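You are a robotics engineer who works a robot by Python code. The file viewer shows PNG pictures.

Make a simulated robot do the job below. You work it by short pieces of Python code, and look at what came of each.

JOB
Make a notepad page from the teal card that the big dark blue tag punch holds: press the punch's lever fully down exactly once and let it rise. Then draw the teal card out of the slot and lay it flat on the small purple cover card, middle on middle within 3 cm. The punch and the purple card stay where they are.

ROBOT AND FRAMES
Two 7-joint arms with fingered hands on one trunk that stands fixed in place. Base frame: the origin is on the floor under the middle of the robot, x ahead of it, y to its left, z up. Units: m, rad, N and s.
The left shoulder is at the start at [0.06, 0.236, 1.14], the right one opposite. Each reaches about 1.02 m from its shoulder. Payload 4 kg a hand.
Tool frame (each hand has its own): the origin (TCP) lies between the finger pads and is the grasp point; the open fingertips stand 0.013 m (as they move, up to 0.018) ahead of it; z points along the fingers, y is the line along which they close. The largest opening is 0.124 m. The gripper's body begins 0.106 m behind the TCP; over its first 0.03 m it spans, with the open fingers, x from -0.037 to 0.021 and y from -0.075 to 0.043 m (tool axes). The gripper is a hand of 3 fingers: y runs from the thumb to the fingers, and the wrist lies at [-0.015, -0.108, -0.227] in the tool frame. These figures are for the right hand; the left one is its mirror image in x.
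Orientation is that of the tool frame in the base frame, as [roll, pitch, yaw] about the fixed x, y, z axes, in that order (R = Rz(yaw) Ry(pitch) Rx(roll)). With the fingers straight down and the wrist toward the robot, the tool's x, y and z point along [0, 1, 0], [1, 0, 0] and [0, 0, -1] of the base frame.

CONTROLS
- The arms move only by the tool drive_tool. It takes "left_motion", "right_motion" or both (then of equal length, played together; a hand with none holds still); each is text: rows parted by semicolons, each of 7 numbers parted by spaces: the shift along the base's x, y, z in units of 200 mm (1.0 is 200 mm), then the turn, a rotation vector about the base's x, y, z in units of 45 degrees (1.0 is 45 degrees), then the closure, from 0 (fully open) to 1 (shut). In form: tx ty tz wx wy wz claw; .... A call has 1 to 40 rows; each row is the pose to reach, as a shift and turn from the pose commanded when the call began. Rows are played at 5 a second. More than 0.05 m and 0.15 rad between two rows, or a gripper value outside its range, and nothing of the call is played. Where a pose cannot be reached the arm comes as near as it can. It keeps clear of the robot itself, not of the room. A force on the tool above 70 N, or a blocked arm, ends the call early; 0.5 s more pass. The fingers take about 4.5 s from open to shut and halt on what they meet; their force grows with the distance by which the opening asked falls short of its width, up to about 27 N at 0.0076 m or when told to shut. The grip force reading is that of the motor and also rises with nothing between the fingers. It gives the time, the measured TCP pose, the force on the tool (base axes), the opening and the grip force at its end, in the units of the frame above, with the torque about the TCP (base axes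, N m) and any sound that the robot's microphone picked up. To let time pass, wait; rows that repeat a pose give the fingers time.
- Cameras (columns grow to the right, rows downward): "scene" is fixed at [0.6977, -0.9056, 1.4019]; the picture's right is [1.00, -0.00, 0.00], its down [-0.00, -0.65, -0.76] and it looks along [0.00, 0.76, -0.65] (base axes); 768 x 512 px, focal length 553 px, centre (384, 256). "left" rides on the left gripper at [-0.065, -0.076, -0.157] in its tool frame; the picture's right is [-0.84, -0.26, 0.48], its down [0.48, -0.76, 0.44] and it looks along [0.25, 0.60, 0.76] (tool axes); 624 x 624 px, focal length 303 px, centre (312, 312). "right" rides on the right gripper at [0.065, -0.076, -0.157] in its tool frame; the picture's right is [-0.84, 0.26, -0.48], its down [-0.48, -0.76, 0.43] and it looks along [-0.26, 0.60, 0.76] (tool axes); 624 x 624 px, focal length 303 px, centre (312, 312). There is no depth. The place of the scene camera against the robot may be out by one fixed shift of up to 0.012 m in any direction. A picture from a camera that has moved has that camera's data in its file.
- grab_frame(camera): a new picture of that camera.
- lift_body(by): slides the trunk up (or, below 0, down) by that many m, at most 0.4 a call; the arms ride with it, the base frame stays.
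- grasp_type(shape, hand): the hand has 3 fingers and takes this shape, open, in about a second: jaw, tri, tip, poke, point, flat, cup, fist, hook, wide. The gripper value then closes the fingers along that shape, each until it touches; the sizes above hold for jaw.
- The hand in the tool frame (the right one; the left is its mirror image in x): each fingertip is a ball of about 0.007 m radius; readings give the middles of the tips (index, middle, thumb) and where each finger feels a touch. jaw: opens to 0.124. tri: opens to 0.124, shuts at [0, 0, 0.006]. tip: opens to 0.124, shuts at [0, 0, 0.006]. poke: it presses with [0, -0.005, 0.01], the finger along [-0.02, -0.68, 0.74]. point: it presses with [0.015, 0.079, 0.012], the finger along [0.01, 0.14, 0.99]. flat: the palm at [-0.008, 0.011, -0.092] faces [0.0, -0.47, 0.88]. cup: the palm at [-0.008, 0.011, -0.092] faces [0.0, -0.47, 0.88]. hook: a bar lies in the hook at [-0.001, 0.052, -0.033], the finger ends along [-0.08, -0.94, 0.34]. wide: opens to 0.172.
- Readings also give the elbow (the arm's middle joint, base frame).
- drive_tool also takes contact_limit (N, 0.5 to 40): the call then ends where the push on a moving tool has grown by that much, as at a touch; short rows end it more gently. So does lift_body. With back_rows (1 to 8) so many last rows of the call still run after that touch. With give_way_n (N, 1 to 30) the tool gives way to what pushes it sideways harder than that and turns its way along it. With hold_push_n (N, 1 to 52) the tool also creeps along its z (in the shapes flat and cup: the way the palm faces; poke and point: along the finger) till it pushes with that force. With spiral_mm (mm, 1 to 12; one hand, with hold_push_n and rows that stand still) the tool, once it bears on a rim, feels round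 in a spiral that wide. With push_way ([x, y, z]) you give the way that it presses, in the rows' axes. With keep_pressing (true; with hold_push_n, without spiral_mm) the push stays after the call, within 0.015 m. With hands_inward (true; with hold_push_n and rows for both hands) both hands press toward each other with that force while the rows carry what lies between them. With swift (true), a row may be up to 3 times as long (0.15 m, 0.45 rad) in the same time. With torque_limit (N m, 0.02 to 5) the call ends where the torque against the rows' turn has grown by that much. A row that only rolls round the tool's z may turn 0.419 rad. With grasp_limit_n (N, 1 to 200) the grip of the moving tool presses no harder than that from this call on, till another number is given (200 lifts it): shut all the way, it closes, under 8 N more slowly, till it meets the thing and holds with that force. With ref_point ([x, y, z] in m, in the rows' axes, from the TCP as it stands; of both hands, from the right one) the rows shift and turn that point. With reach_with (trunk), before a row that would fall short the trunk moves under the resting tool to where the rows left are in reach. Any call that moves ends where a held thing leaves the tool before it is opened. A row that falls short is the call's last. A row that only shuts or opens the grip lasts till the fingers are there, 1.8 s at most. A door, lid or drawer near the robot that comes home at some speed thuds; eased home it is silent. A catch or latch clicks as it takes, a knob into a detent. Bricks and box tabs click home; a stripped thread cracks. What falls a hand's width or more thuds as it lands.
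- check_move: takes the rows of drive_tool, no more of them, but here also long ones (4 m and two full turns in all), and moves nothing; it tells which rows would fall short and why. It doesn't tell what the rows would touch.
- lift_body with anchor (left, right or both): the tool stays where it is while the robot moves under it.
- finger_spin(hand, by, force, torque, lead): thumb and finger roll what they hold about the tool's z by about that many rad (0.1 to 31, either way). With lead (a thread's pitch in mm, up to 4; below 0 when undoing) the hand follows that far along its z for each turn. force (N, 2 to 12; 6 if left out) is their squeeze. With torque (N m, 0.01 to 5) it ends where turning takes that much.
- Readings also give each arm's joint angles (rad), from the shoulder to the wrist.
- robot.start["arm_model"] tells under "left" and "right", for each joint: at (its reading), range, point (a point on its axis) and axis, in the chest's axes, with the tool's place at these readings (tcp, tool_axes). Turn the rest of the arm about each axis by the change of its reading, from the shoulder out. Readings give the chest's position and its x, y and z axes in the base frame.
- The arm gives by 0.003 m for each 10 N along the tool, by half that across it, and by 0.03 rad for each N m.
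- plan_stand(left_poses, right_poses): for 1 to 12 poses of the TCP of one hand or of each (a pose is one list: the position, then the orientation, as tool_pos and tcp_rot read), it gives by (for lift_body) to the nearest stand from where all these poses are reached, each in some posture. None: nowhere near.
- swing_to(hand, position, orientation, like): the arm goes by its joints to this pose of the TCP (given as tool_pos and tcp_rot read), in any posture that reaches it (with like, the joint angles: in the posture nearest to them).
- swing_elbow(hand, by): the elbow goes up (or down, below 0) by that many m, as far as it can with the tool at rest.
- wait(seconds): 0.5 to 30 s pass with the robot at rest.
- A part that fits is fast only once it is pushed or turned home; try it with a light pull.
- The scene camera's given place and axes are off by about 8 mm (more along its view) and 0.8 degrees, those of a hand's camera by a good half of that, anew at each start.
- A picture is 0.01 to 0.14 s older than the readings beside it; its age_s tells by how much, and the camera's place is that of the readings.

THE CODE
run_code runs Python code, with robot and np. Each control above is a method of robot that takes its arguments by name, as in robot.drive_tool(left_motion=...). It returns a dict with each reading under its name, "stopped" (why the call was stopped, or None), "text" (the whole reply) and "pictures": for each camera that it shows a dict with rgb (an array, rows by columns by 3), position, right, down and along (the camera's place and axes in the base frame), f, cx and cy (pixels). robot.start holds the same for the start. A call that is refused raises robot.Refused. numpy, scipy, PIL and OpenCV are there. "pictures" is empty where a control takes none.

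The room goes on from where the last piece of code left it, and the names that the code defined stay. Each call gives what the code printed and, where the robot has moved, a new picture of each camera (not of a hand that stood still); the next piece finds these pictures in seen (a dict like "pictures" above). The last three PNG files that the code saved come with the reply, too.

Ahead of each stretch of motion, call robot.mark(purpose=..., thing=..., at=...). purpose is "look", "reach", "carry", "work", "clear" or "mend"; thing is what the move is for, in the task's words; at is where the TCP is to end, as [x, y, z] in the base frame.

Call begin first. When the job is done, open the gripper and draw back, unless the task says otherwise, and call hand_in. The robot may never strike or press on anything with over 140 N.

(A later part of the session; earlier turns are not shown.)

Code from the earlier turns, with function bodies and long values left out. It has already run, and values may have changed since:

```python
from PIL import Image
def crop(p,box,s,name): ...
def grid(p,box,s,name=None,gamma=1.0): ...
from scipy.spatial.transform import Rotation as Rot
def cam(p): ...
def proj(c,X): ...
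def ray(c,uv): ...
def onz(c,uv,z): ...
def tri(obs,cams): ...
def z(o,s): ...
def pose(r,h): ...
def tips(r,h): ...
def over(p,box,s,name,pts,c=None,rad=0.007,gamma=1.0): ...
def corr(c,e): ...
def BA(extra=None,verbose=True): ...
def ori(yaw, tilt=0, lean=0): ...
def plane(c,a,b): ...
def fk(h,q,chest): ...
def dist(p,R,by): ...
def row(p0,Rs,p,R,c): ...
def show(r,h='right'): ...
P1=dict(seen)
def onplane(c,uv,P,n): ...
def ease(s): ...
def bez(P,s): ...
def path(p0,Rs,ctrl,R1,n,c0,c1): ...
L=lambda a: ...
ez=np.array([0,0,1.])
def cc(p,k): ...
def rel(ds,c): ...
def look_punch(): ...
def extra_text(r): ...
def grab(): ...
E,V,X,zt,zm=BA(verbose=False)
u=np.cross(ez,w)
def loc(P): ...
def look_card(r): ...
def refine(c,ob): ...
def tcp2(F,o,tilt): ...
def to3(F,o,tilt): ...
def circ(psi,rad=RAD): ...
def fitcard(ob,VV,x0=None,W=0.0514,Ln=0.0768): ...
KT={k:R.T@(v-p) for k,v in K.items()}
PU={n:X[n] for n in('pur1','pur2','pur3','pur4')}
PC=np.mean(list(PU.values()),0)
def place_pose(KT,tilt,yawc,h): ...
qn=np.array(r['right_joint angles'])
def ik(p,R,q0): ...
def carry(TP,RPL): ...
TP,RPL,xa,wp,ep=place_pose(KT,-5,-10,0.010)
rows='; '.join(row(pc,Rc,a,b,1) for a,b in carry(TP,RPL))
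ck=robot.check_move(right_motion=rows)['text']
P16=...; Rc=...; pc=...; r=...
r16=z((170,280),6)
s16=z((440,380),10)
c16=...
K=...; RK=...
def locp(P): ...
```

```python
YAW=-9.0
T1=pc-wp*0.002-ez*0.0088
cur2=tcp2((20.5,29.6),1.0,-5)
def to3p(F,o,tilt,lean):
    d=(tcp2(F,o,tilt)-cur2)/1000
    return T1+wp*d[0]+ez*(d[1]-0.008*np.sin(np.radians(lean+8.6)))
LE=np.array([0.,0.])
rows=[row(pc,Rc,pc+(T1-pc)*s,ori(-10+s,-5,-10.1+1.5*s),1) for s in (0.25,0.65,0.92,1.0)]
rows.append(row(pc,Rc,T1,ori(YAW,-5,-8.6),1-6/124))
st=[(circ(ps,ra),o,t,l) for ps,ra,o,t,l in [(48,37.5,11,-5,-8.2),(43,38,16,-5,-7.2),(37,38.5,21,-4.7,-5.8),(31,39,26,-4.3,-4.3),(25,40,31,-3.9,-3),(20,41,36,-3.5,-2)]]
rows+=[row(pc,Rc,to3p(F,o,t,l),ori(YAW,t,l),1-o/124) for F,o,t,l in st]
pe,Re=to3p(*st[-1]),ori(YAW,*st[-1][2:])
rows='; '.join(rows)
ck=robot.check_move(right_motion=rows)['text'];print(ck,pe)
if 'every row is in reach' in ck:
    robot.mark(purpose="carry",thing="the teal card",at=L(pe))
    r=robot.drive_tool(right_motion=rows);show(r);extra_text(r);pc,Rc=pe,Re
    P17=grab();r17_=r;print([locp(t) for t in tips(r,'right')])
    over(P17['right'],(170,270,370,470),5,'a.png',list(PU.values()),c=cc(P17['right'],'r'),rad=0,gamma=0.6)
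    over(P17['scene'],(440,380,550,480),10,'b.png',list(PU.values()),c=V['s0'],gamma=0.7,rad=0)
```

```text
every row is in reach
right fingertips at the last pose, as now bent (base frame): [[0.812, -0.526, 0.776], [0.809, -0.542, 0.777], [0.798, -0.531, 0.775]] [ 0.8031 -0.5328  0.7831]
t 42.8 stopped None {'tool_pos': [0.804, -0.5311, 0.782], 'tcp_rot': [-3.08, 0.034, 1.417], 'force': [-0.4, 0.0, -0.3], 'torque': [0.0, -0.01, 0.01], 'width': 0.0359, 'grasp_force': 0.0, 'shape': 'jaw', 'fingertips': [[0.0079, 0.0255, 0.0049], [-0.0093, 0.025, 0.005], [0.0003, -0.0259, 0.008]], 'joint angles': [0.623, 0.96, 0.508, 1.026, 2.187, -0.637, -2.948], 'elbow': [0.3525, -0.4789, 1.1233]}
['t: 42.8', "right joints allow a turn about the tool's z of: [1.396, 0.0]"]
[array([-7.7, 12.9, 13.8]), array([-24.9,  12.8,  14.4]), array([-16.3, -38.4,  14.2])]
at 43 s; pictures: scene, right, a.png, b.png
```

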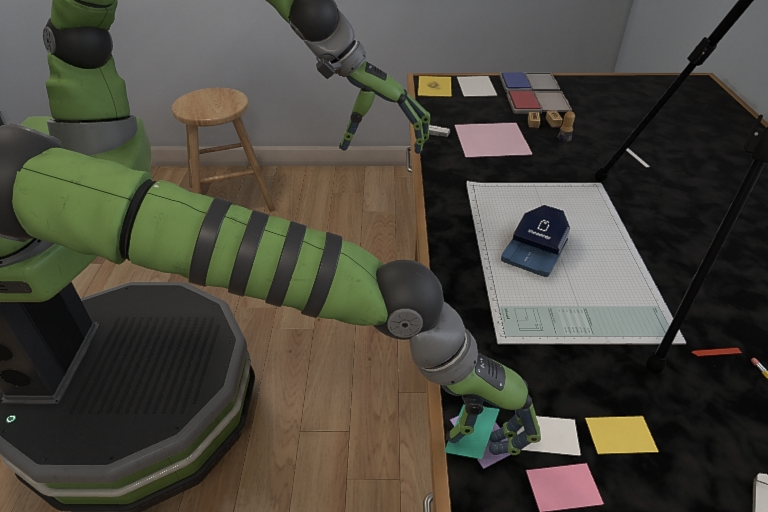

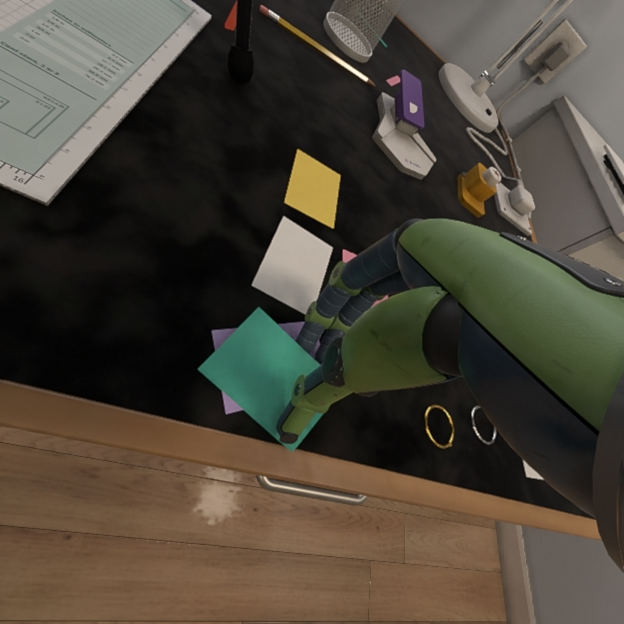

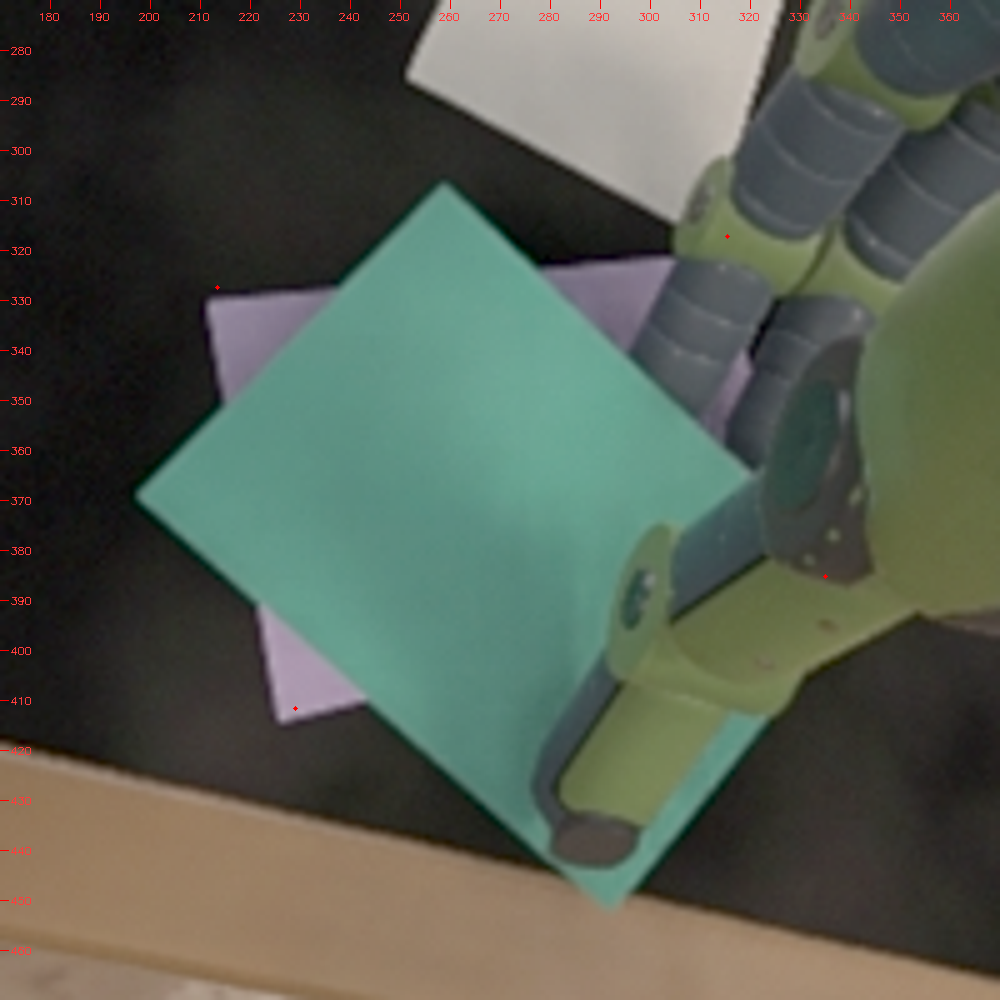

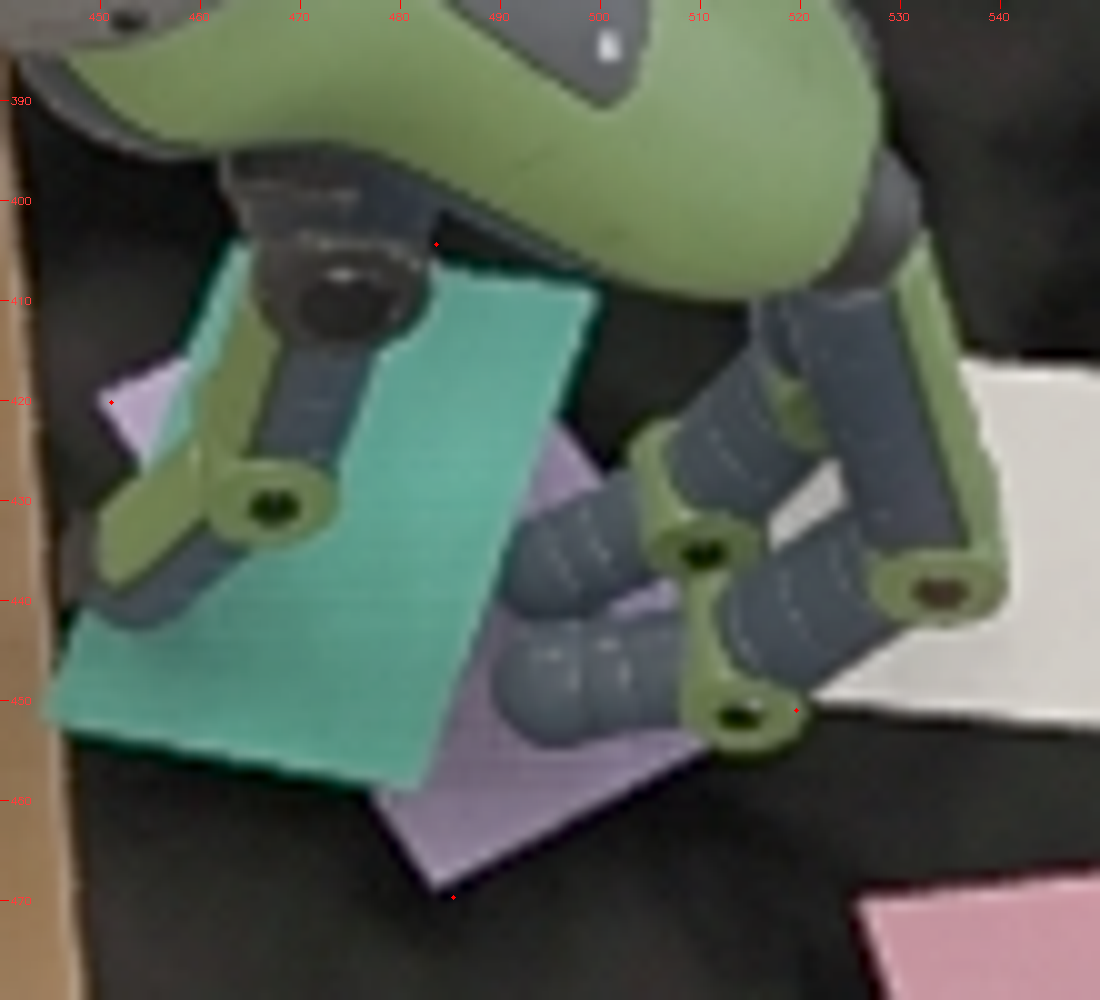

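```python
r17=z((170,270),5)
c17=refine(cc(P17['right'],'r'),dict(wh1=r17(404,79),wh2=(283.3,215.5),wh3=(333.3,248),ye2=(298.3,149),ye4=(333,229),matNL=(48,205)))
K,RK=fitcard(dict(A=dict(s0=s16(38,721),r=r17(614,912)),B=dict(s0=s16(418,791)),C=dict(r=r17(444,179),s0=s16(603,288)),D=dict(r=r17(132,495))),dict(V,r=c17),x0=np.r_[PC,-u*0.3])
for k in K: print(k,locp(K[k]))
e=K['D']-K['A'];e[2]=0;e/=np.linalg.norm(e);print('flat centre',locp((K['A']+K['D'])/2+np.cross(e,ez)*0.0257))
print('purple shift',onz(V['s0'],s16(94,397),PC[2])-PU['pur2'],onz(V['s0'],s16(434,890),PC[2])-PU['pur3'])
```

```text
refine [ 0.0003 -0.0003 -0.0002 -0.0003 -0.0019  0.0024] [-0.3 -0.8 -0.1  0.1  0.2  0.1 -1.  -0.4  1.3  0.8  0.1  0.1]
res [-0.1 -0.3 -0.4  0.1  0.7 -0.1 -0.2  0.2 -0.5 -0.2  0.7 -0.1]
A [-32.3 -49.1   0.3]
B [-44.2  -2.6  18.6]
C [30.3 16.2 19.1]
D [ 42.2 -30.4   0.9]
flat centre [ -1.3 -14.8   0.6]
purple shift [-0.0023  0.0007  0.0003] [-0.0022  0.001  -0.0002]
at 43 s; pictures: none, as the robot has not moved
```

```python
rows=[]
for a,h,o in [(0.002,-0.001,41),(0.004,-0.002,46.5),(0.006,-0.002,52),(0.007,-0.001,57.5)]:
    q=pc+wp*a+ez*h;rows.append(row(pc,Rc,q,Rc,1-o/124))
TE=np.array([0.665,-0.50,0.88]);RE=ori(-22,0,0)
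rv=Rot.from_matrix(RE@Rc.T).as_rotvec();n=12
for i in range(1,n+1):
    s=ease(i/n)
    rows.append(row(pc,Rc,bez([q,q+ez*0.08,TE],s),Rot.from_rotvec(rv*s).as_matrix()@Rc,max(0,1-(57.5+5.6*i)/124)))
rows='; '.join(rows)
ck=robot.check_move(right_motion=rows)['text'];print(ck)
if 'every row is in reach' in ck:
    robot.mark(purpose="clear",thing="the teal card",at=L(TE))
    r=robot.drive_tool(right_motion=rows);show(r);extra_text(r);pc,Rc=TE,RE
    P18=grab()
    over(P18['scene'],(430,380,550,480),9,'a.png',list(PU.values()),c=V['s0'],gamma=0.7,rad=0)
    Image.fromarray(np.vstack([grid(p['left'],(335,105,505,205),6,gamma=0.7) for p in (P1,P18)])).save('b.png')
```

```text
every row is in reach
right fingertips at the last pose, as now bent (base frame): [[0.691, -0.501, 0.874], [0.685, -0.517, 0.874], [0.641, -0.49, 0.871]]
t 46.7 stopped None {'tool_pos': [0.663, -0.4994, 0.8788], 'tcp_rot': [-3.14, 0.003, 1.186], 'force': [0.7, -0.4, 0.2], 'torque': [-0.01, 0.03, 0.01], 'width': 0.1181, 'grasp_force': 0.0, 'shape': 'jaw', 'fingertips': [[0.0079, 0.0687, 0.005], [-0.0096, 0.0689, 0.0052], [-0.0009, -0.069, 0.0023]], 'joint angles': [0.581, 0.426, 0.291, 1.724, 2.007, -0.419, -2.3], 'elbow': [0.2316, -0.4466, 1.2898]}
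['t: 46.7', "right joints allow a turn about the tool's z of: [2.618, -0.349]"]
at 47 s; pictures: scene, right, a.png, b.png
```

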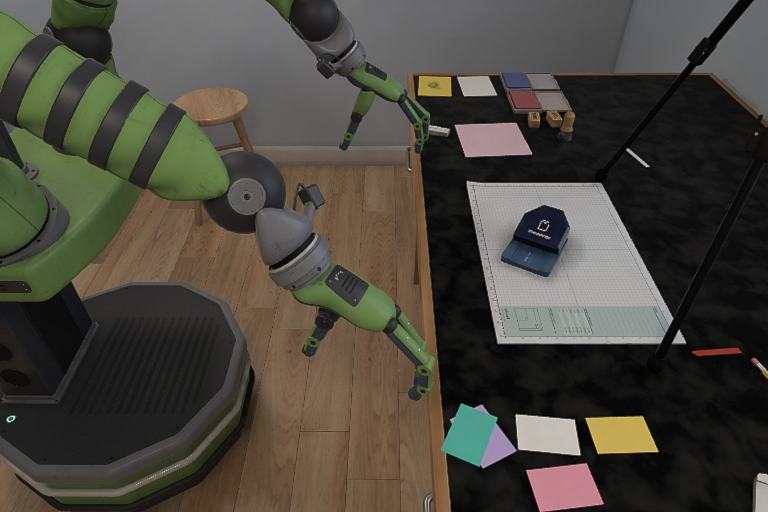

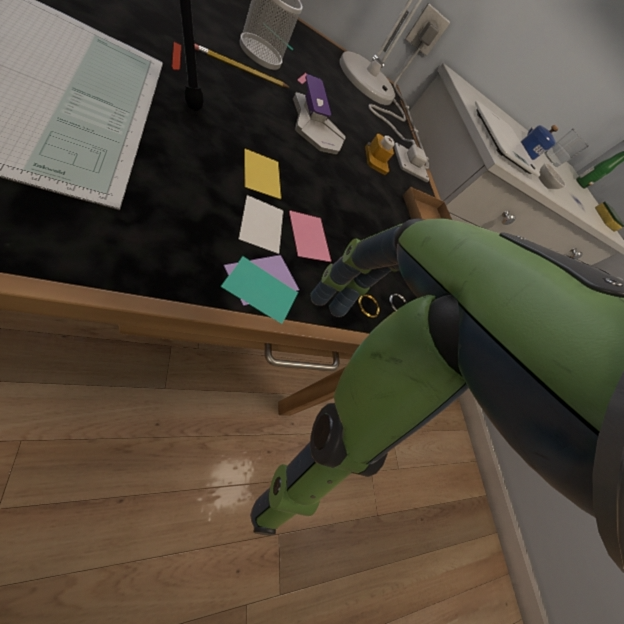

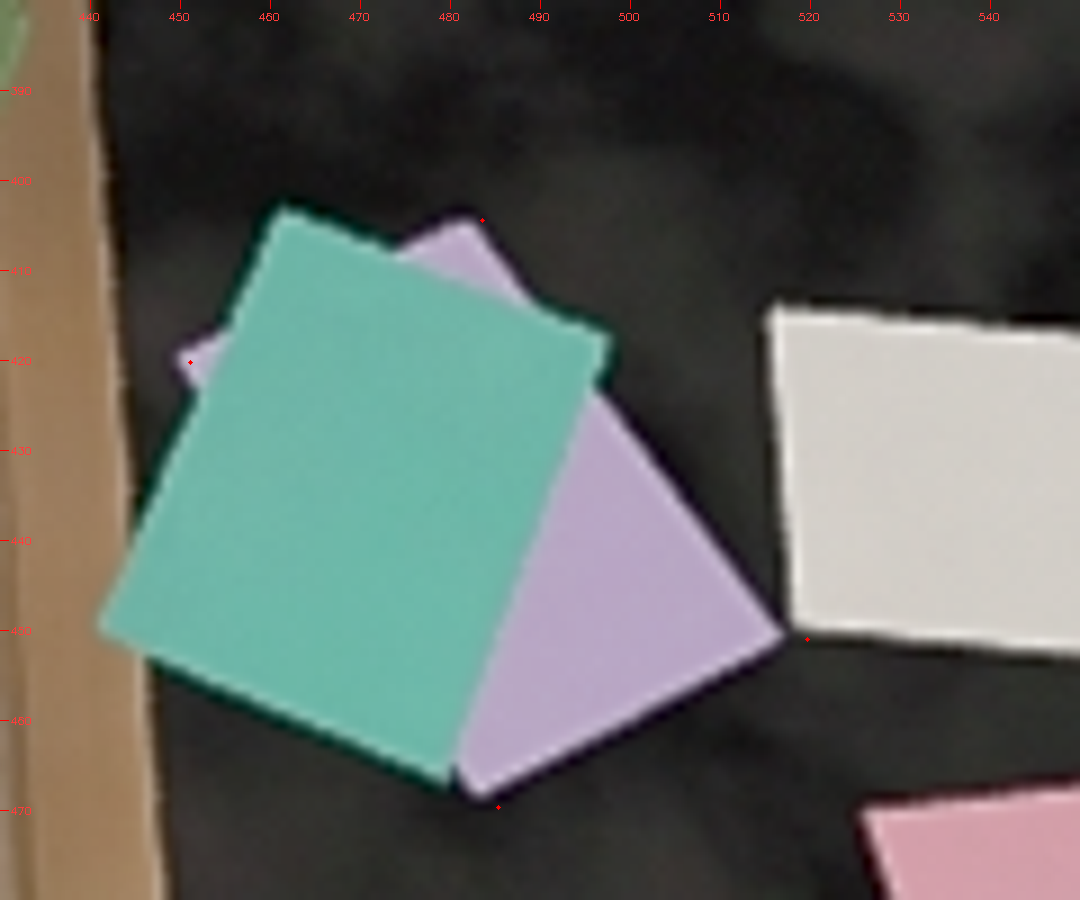

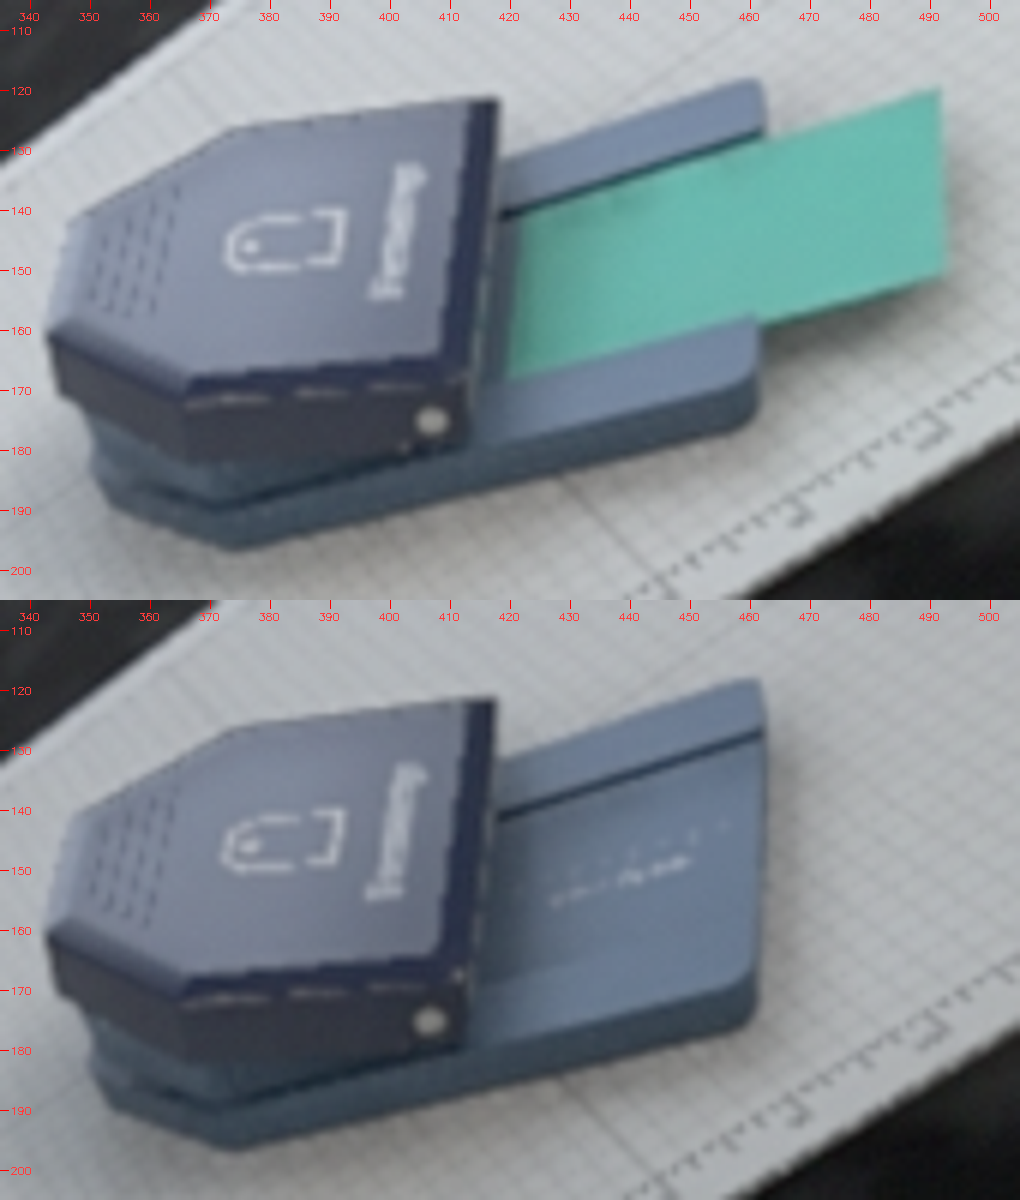

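```python
s18=z((430,380),9)
tc=np.array([onz(V['s0'],s18(*q),PC[2]+0.001) for q in [(282,203),(614,336),(447,790),(94,631)]])
pu=np.array([onz(V['s0'],s18(*q),PC[2]) for q in [(470,214),(173,356),(481,800),(788,634)]])
print('teal',tc.mean(0),'purple',pu.mean(0),'apart',np.linalg.norm((tc.mean(0)-pu.mean(0))[:2]),'purple moved',np.linalg.norm((pu.mean(0)-PC)[:2]))
print('teal sides',[round(np.linalg.norm(tc[i]-tc[i-1]),4) for i in range(4)])
ang=lambda v:np.degrees(np.arctan2(-v[0],v[1]))
print('yaw',ang(tc[0]-tc[3]),ang(pu[0]-pu[3]))
over(P18['right'],(205,235,325,335),9,'a.png',list(tc)+list(pu),c=cc(P18['right'],'r'),rad=0,gamma=0.7)
```

```text
teal [ 0.8002 -0.5155  0.7624] purple [ 0.8164 -0.5166  0.7614] apart 0.016206588938954613 purple moved 0.002463769402883846
teal sides [np.float64(0.0774), np.float64(0.0515), np.float64(0.0781), np.float64(0.0517)]
yaw -25.290674101171984 27.394392675652433
at 47 s; pictures: a.png
```

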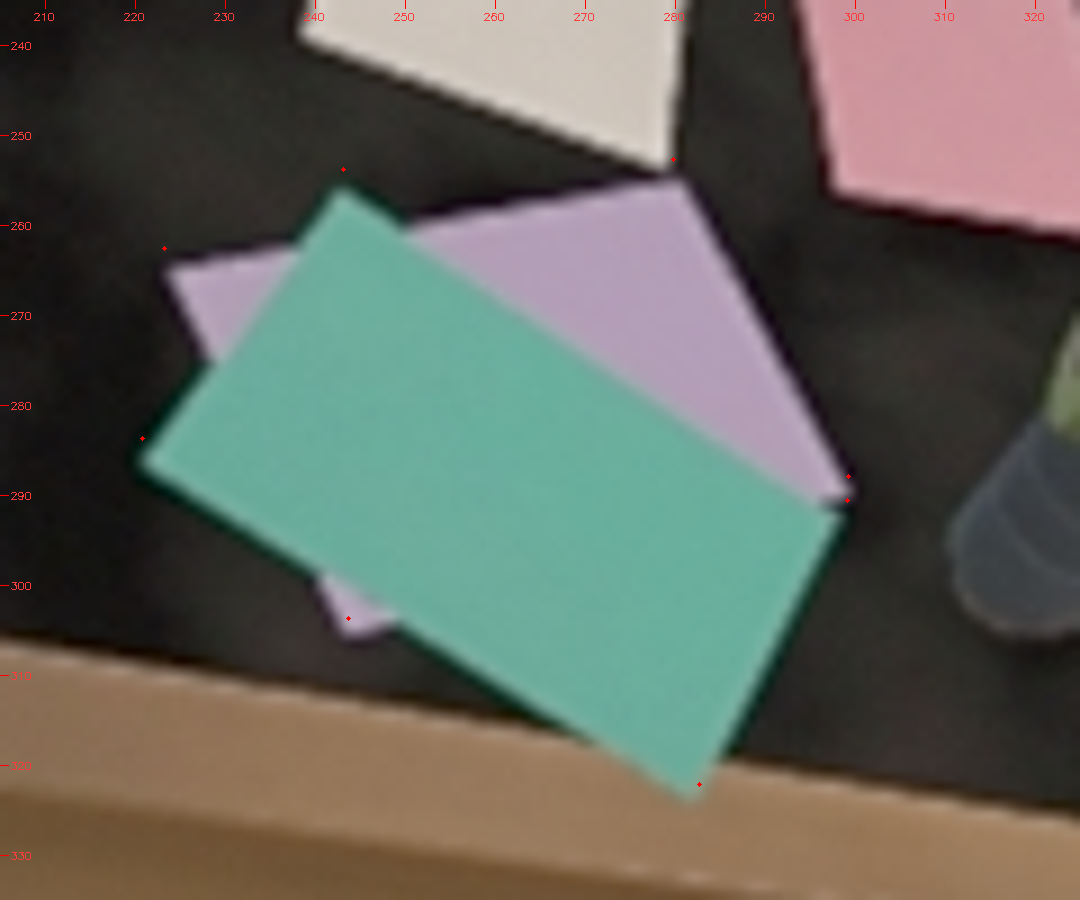

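Request:
hand_in()

```text
Handed in.
```

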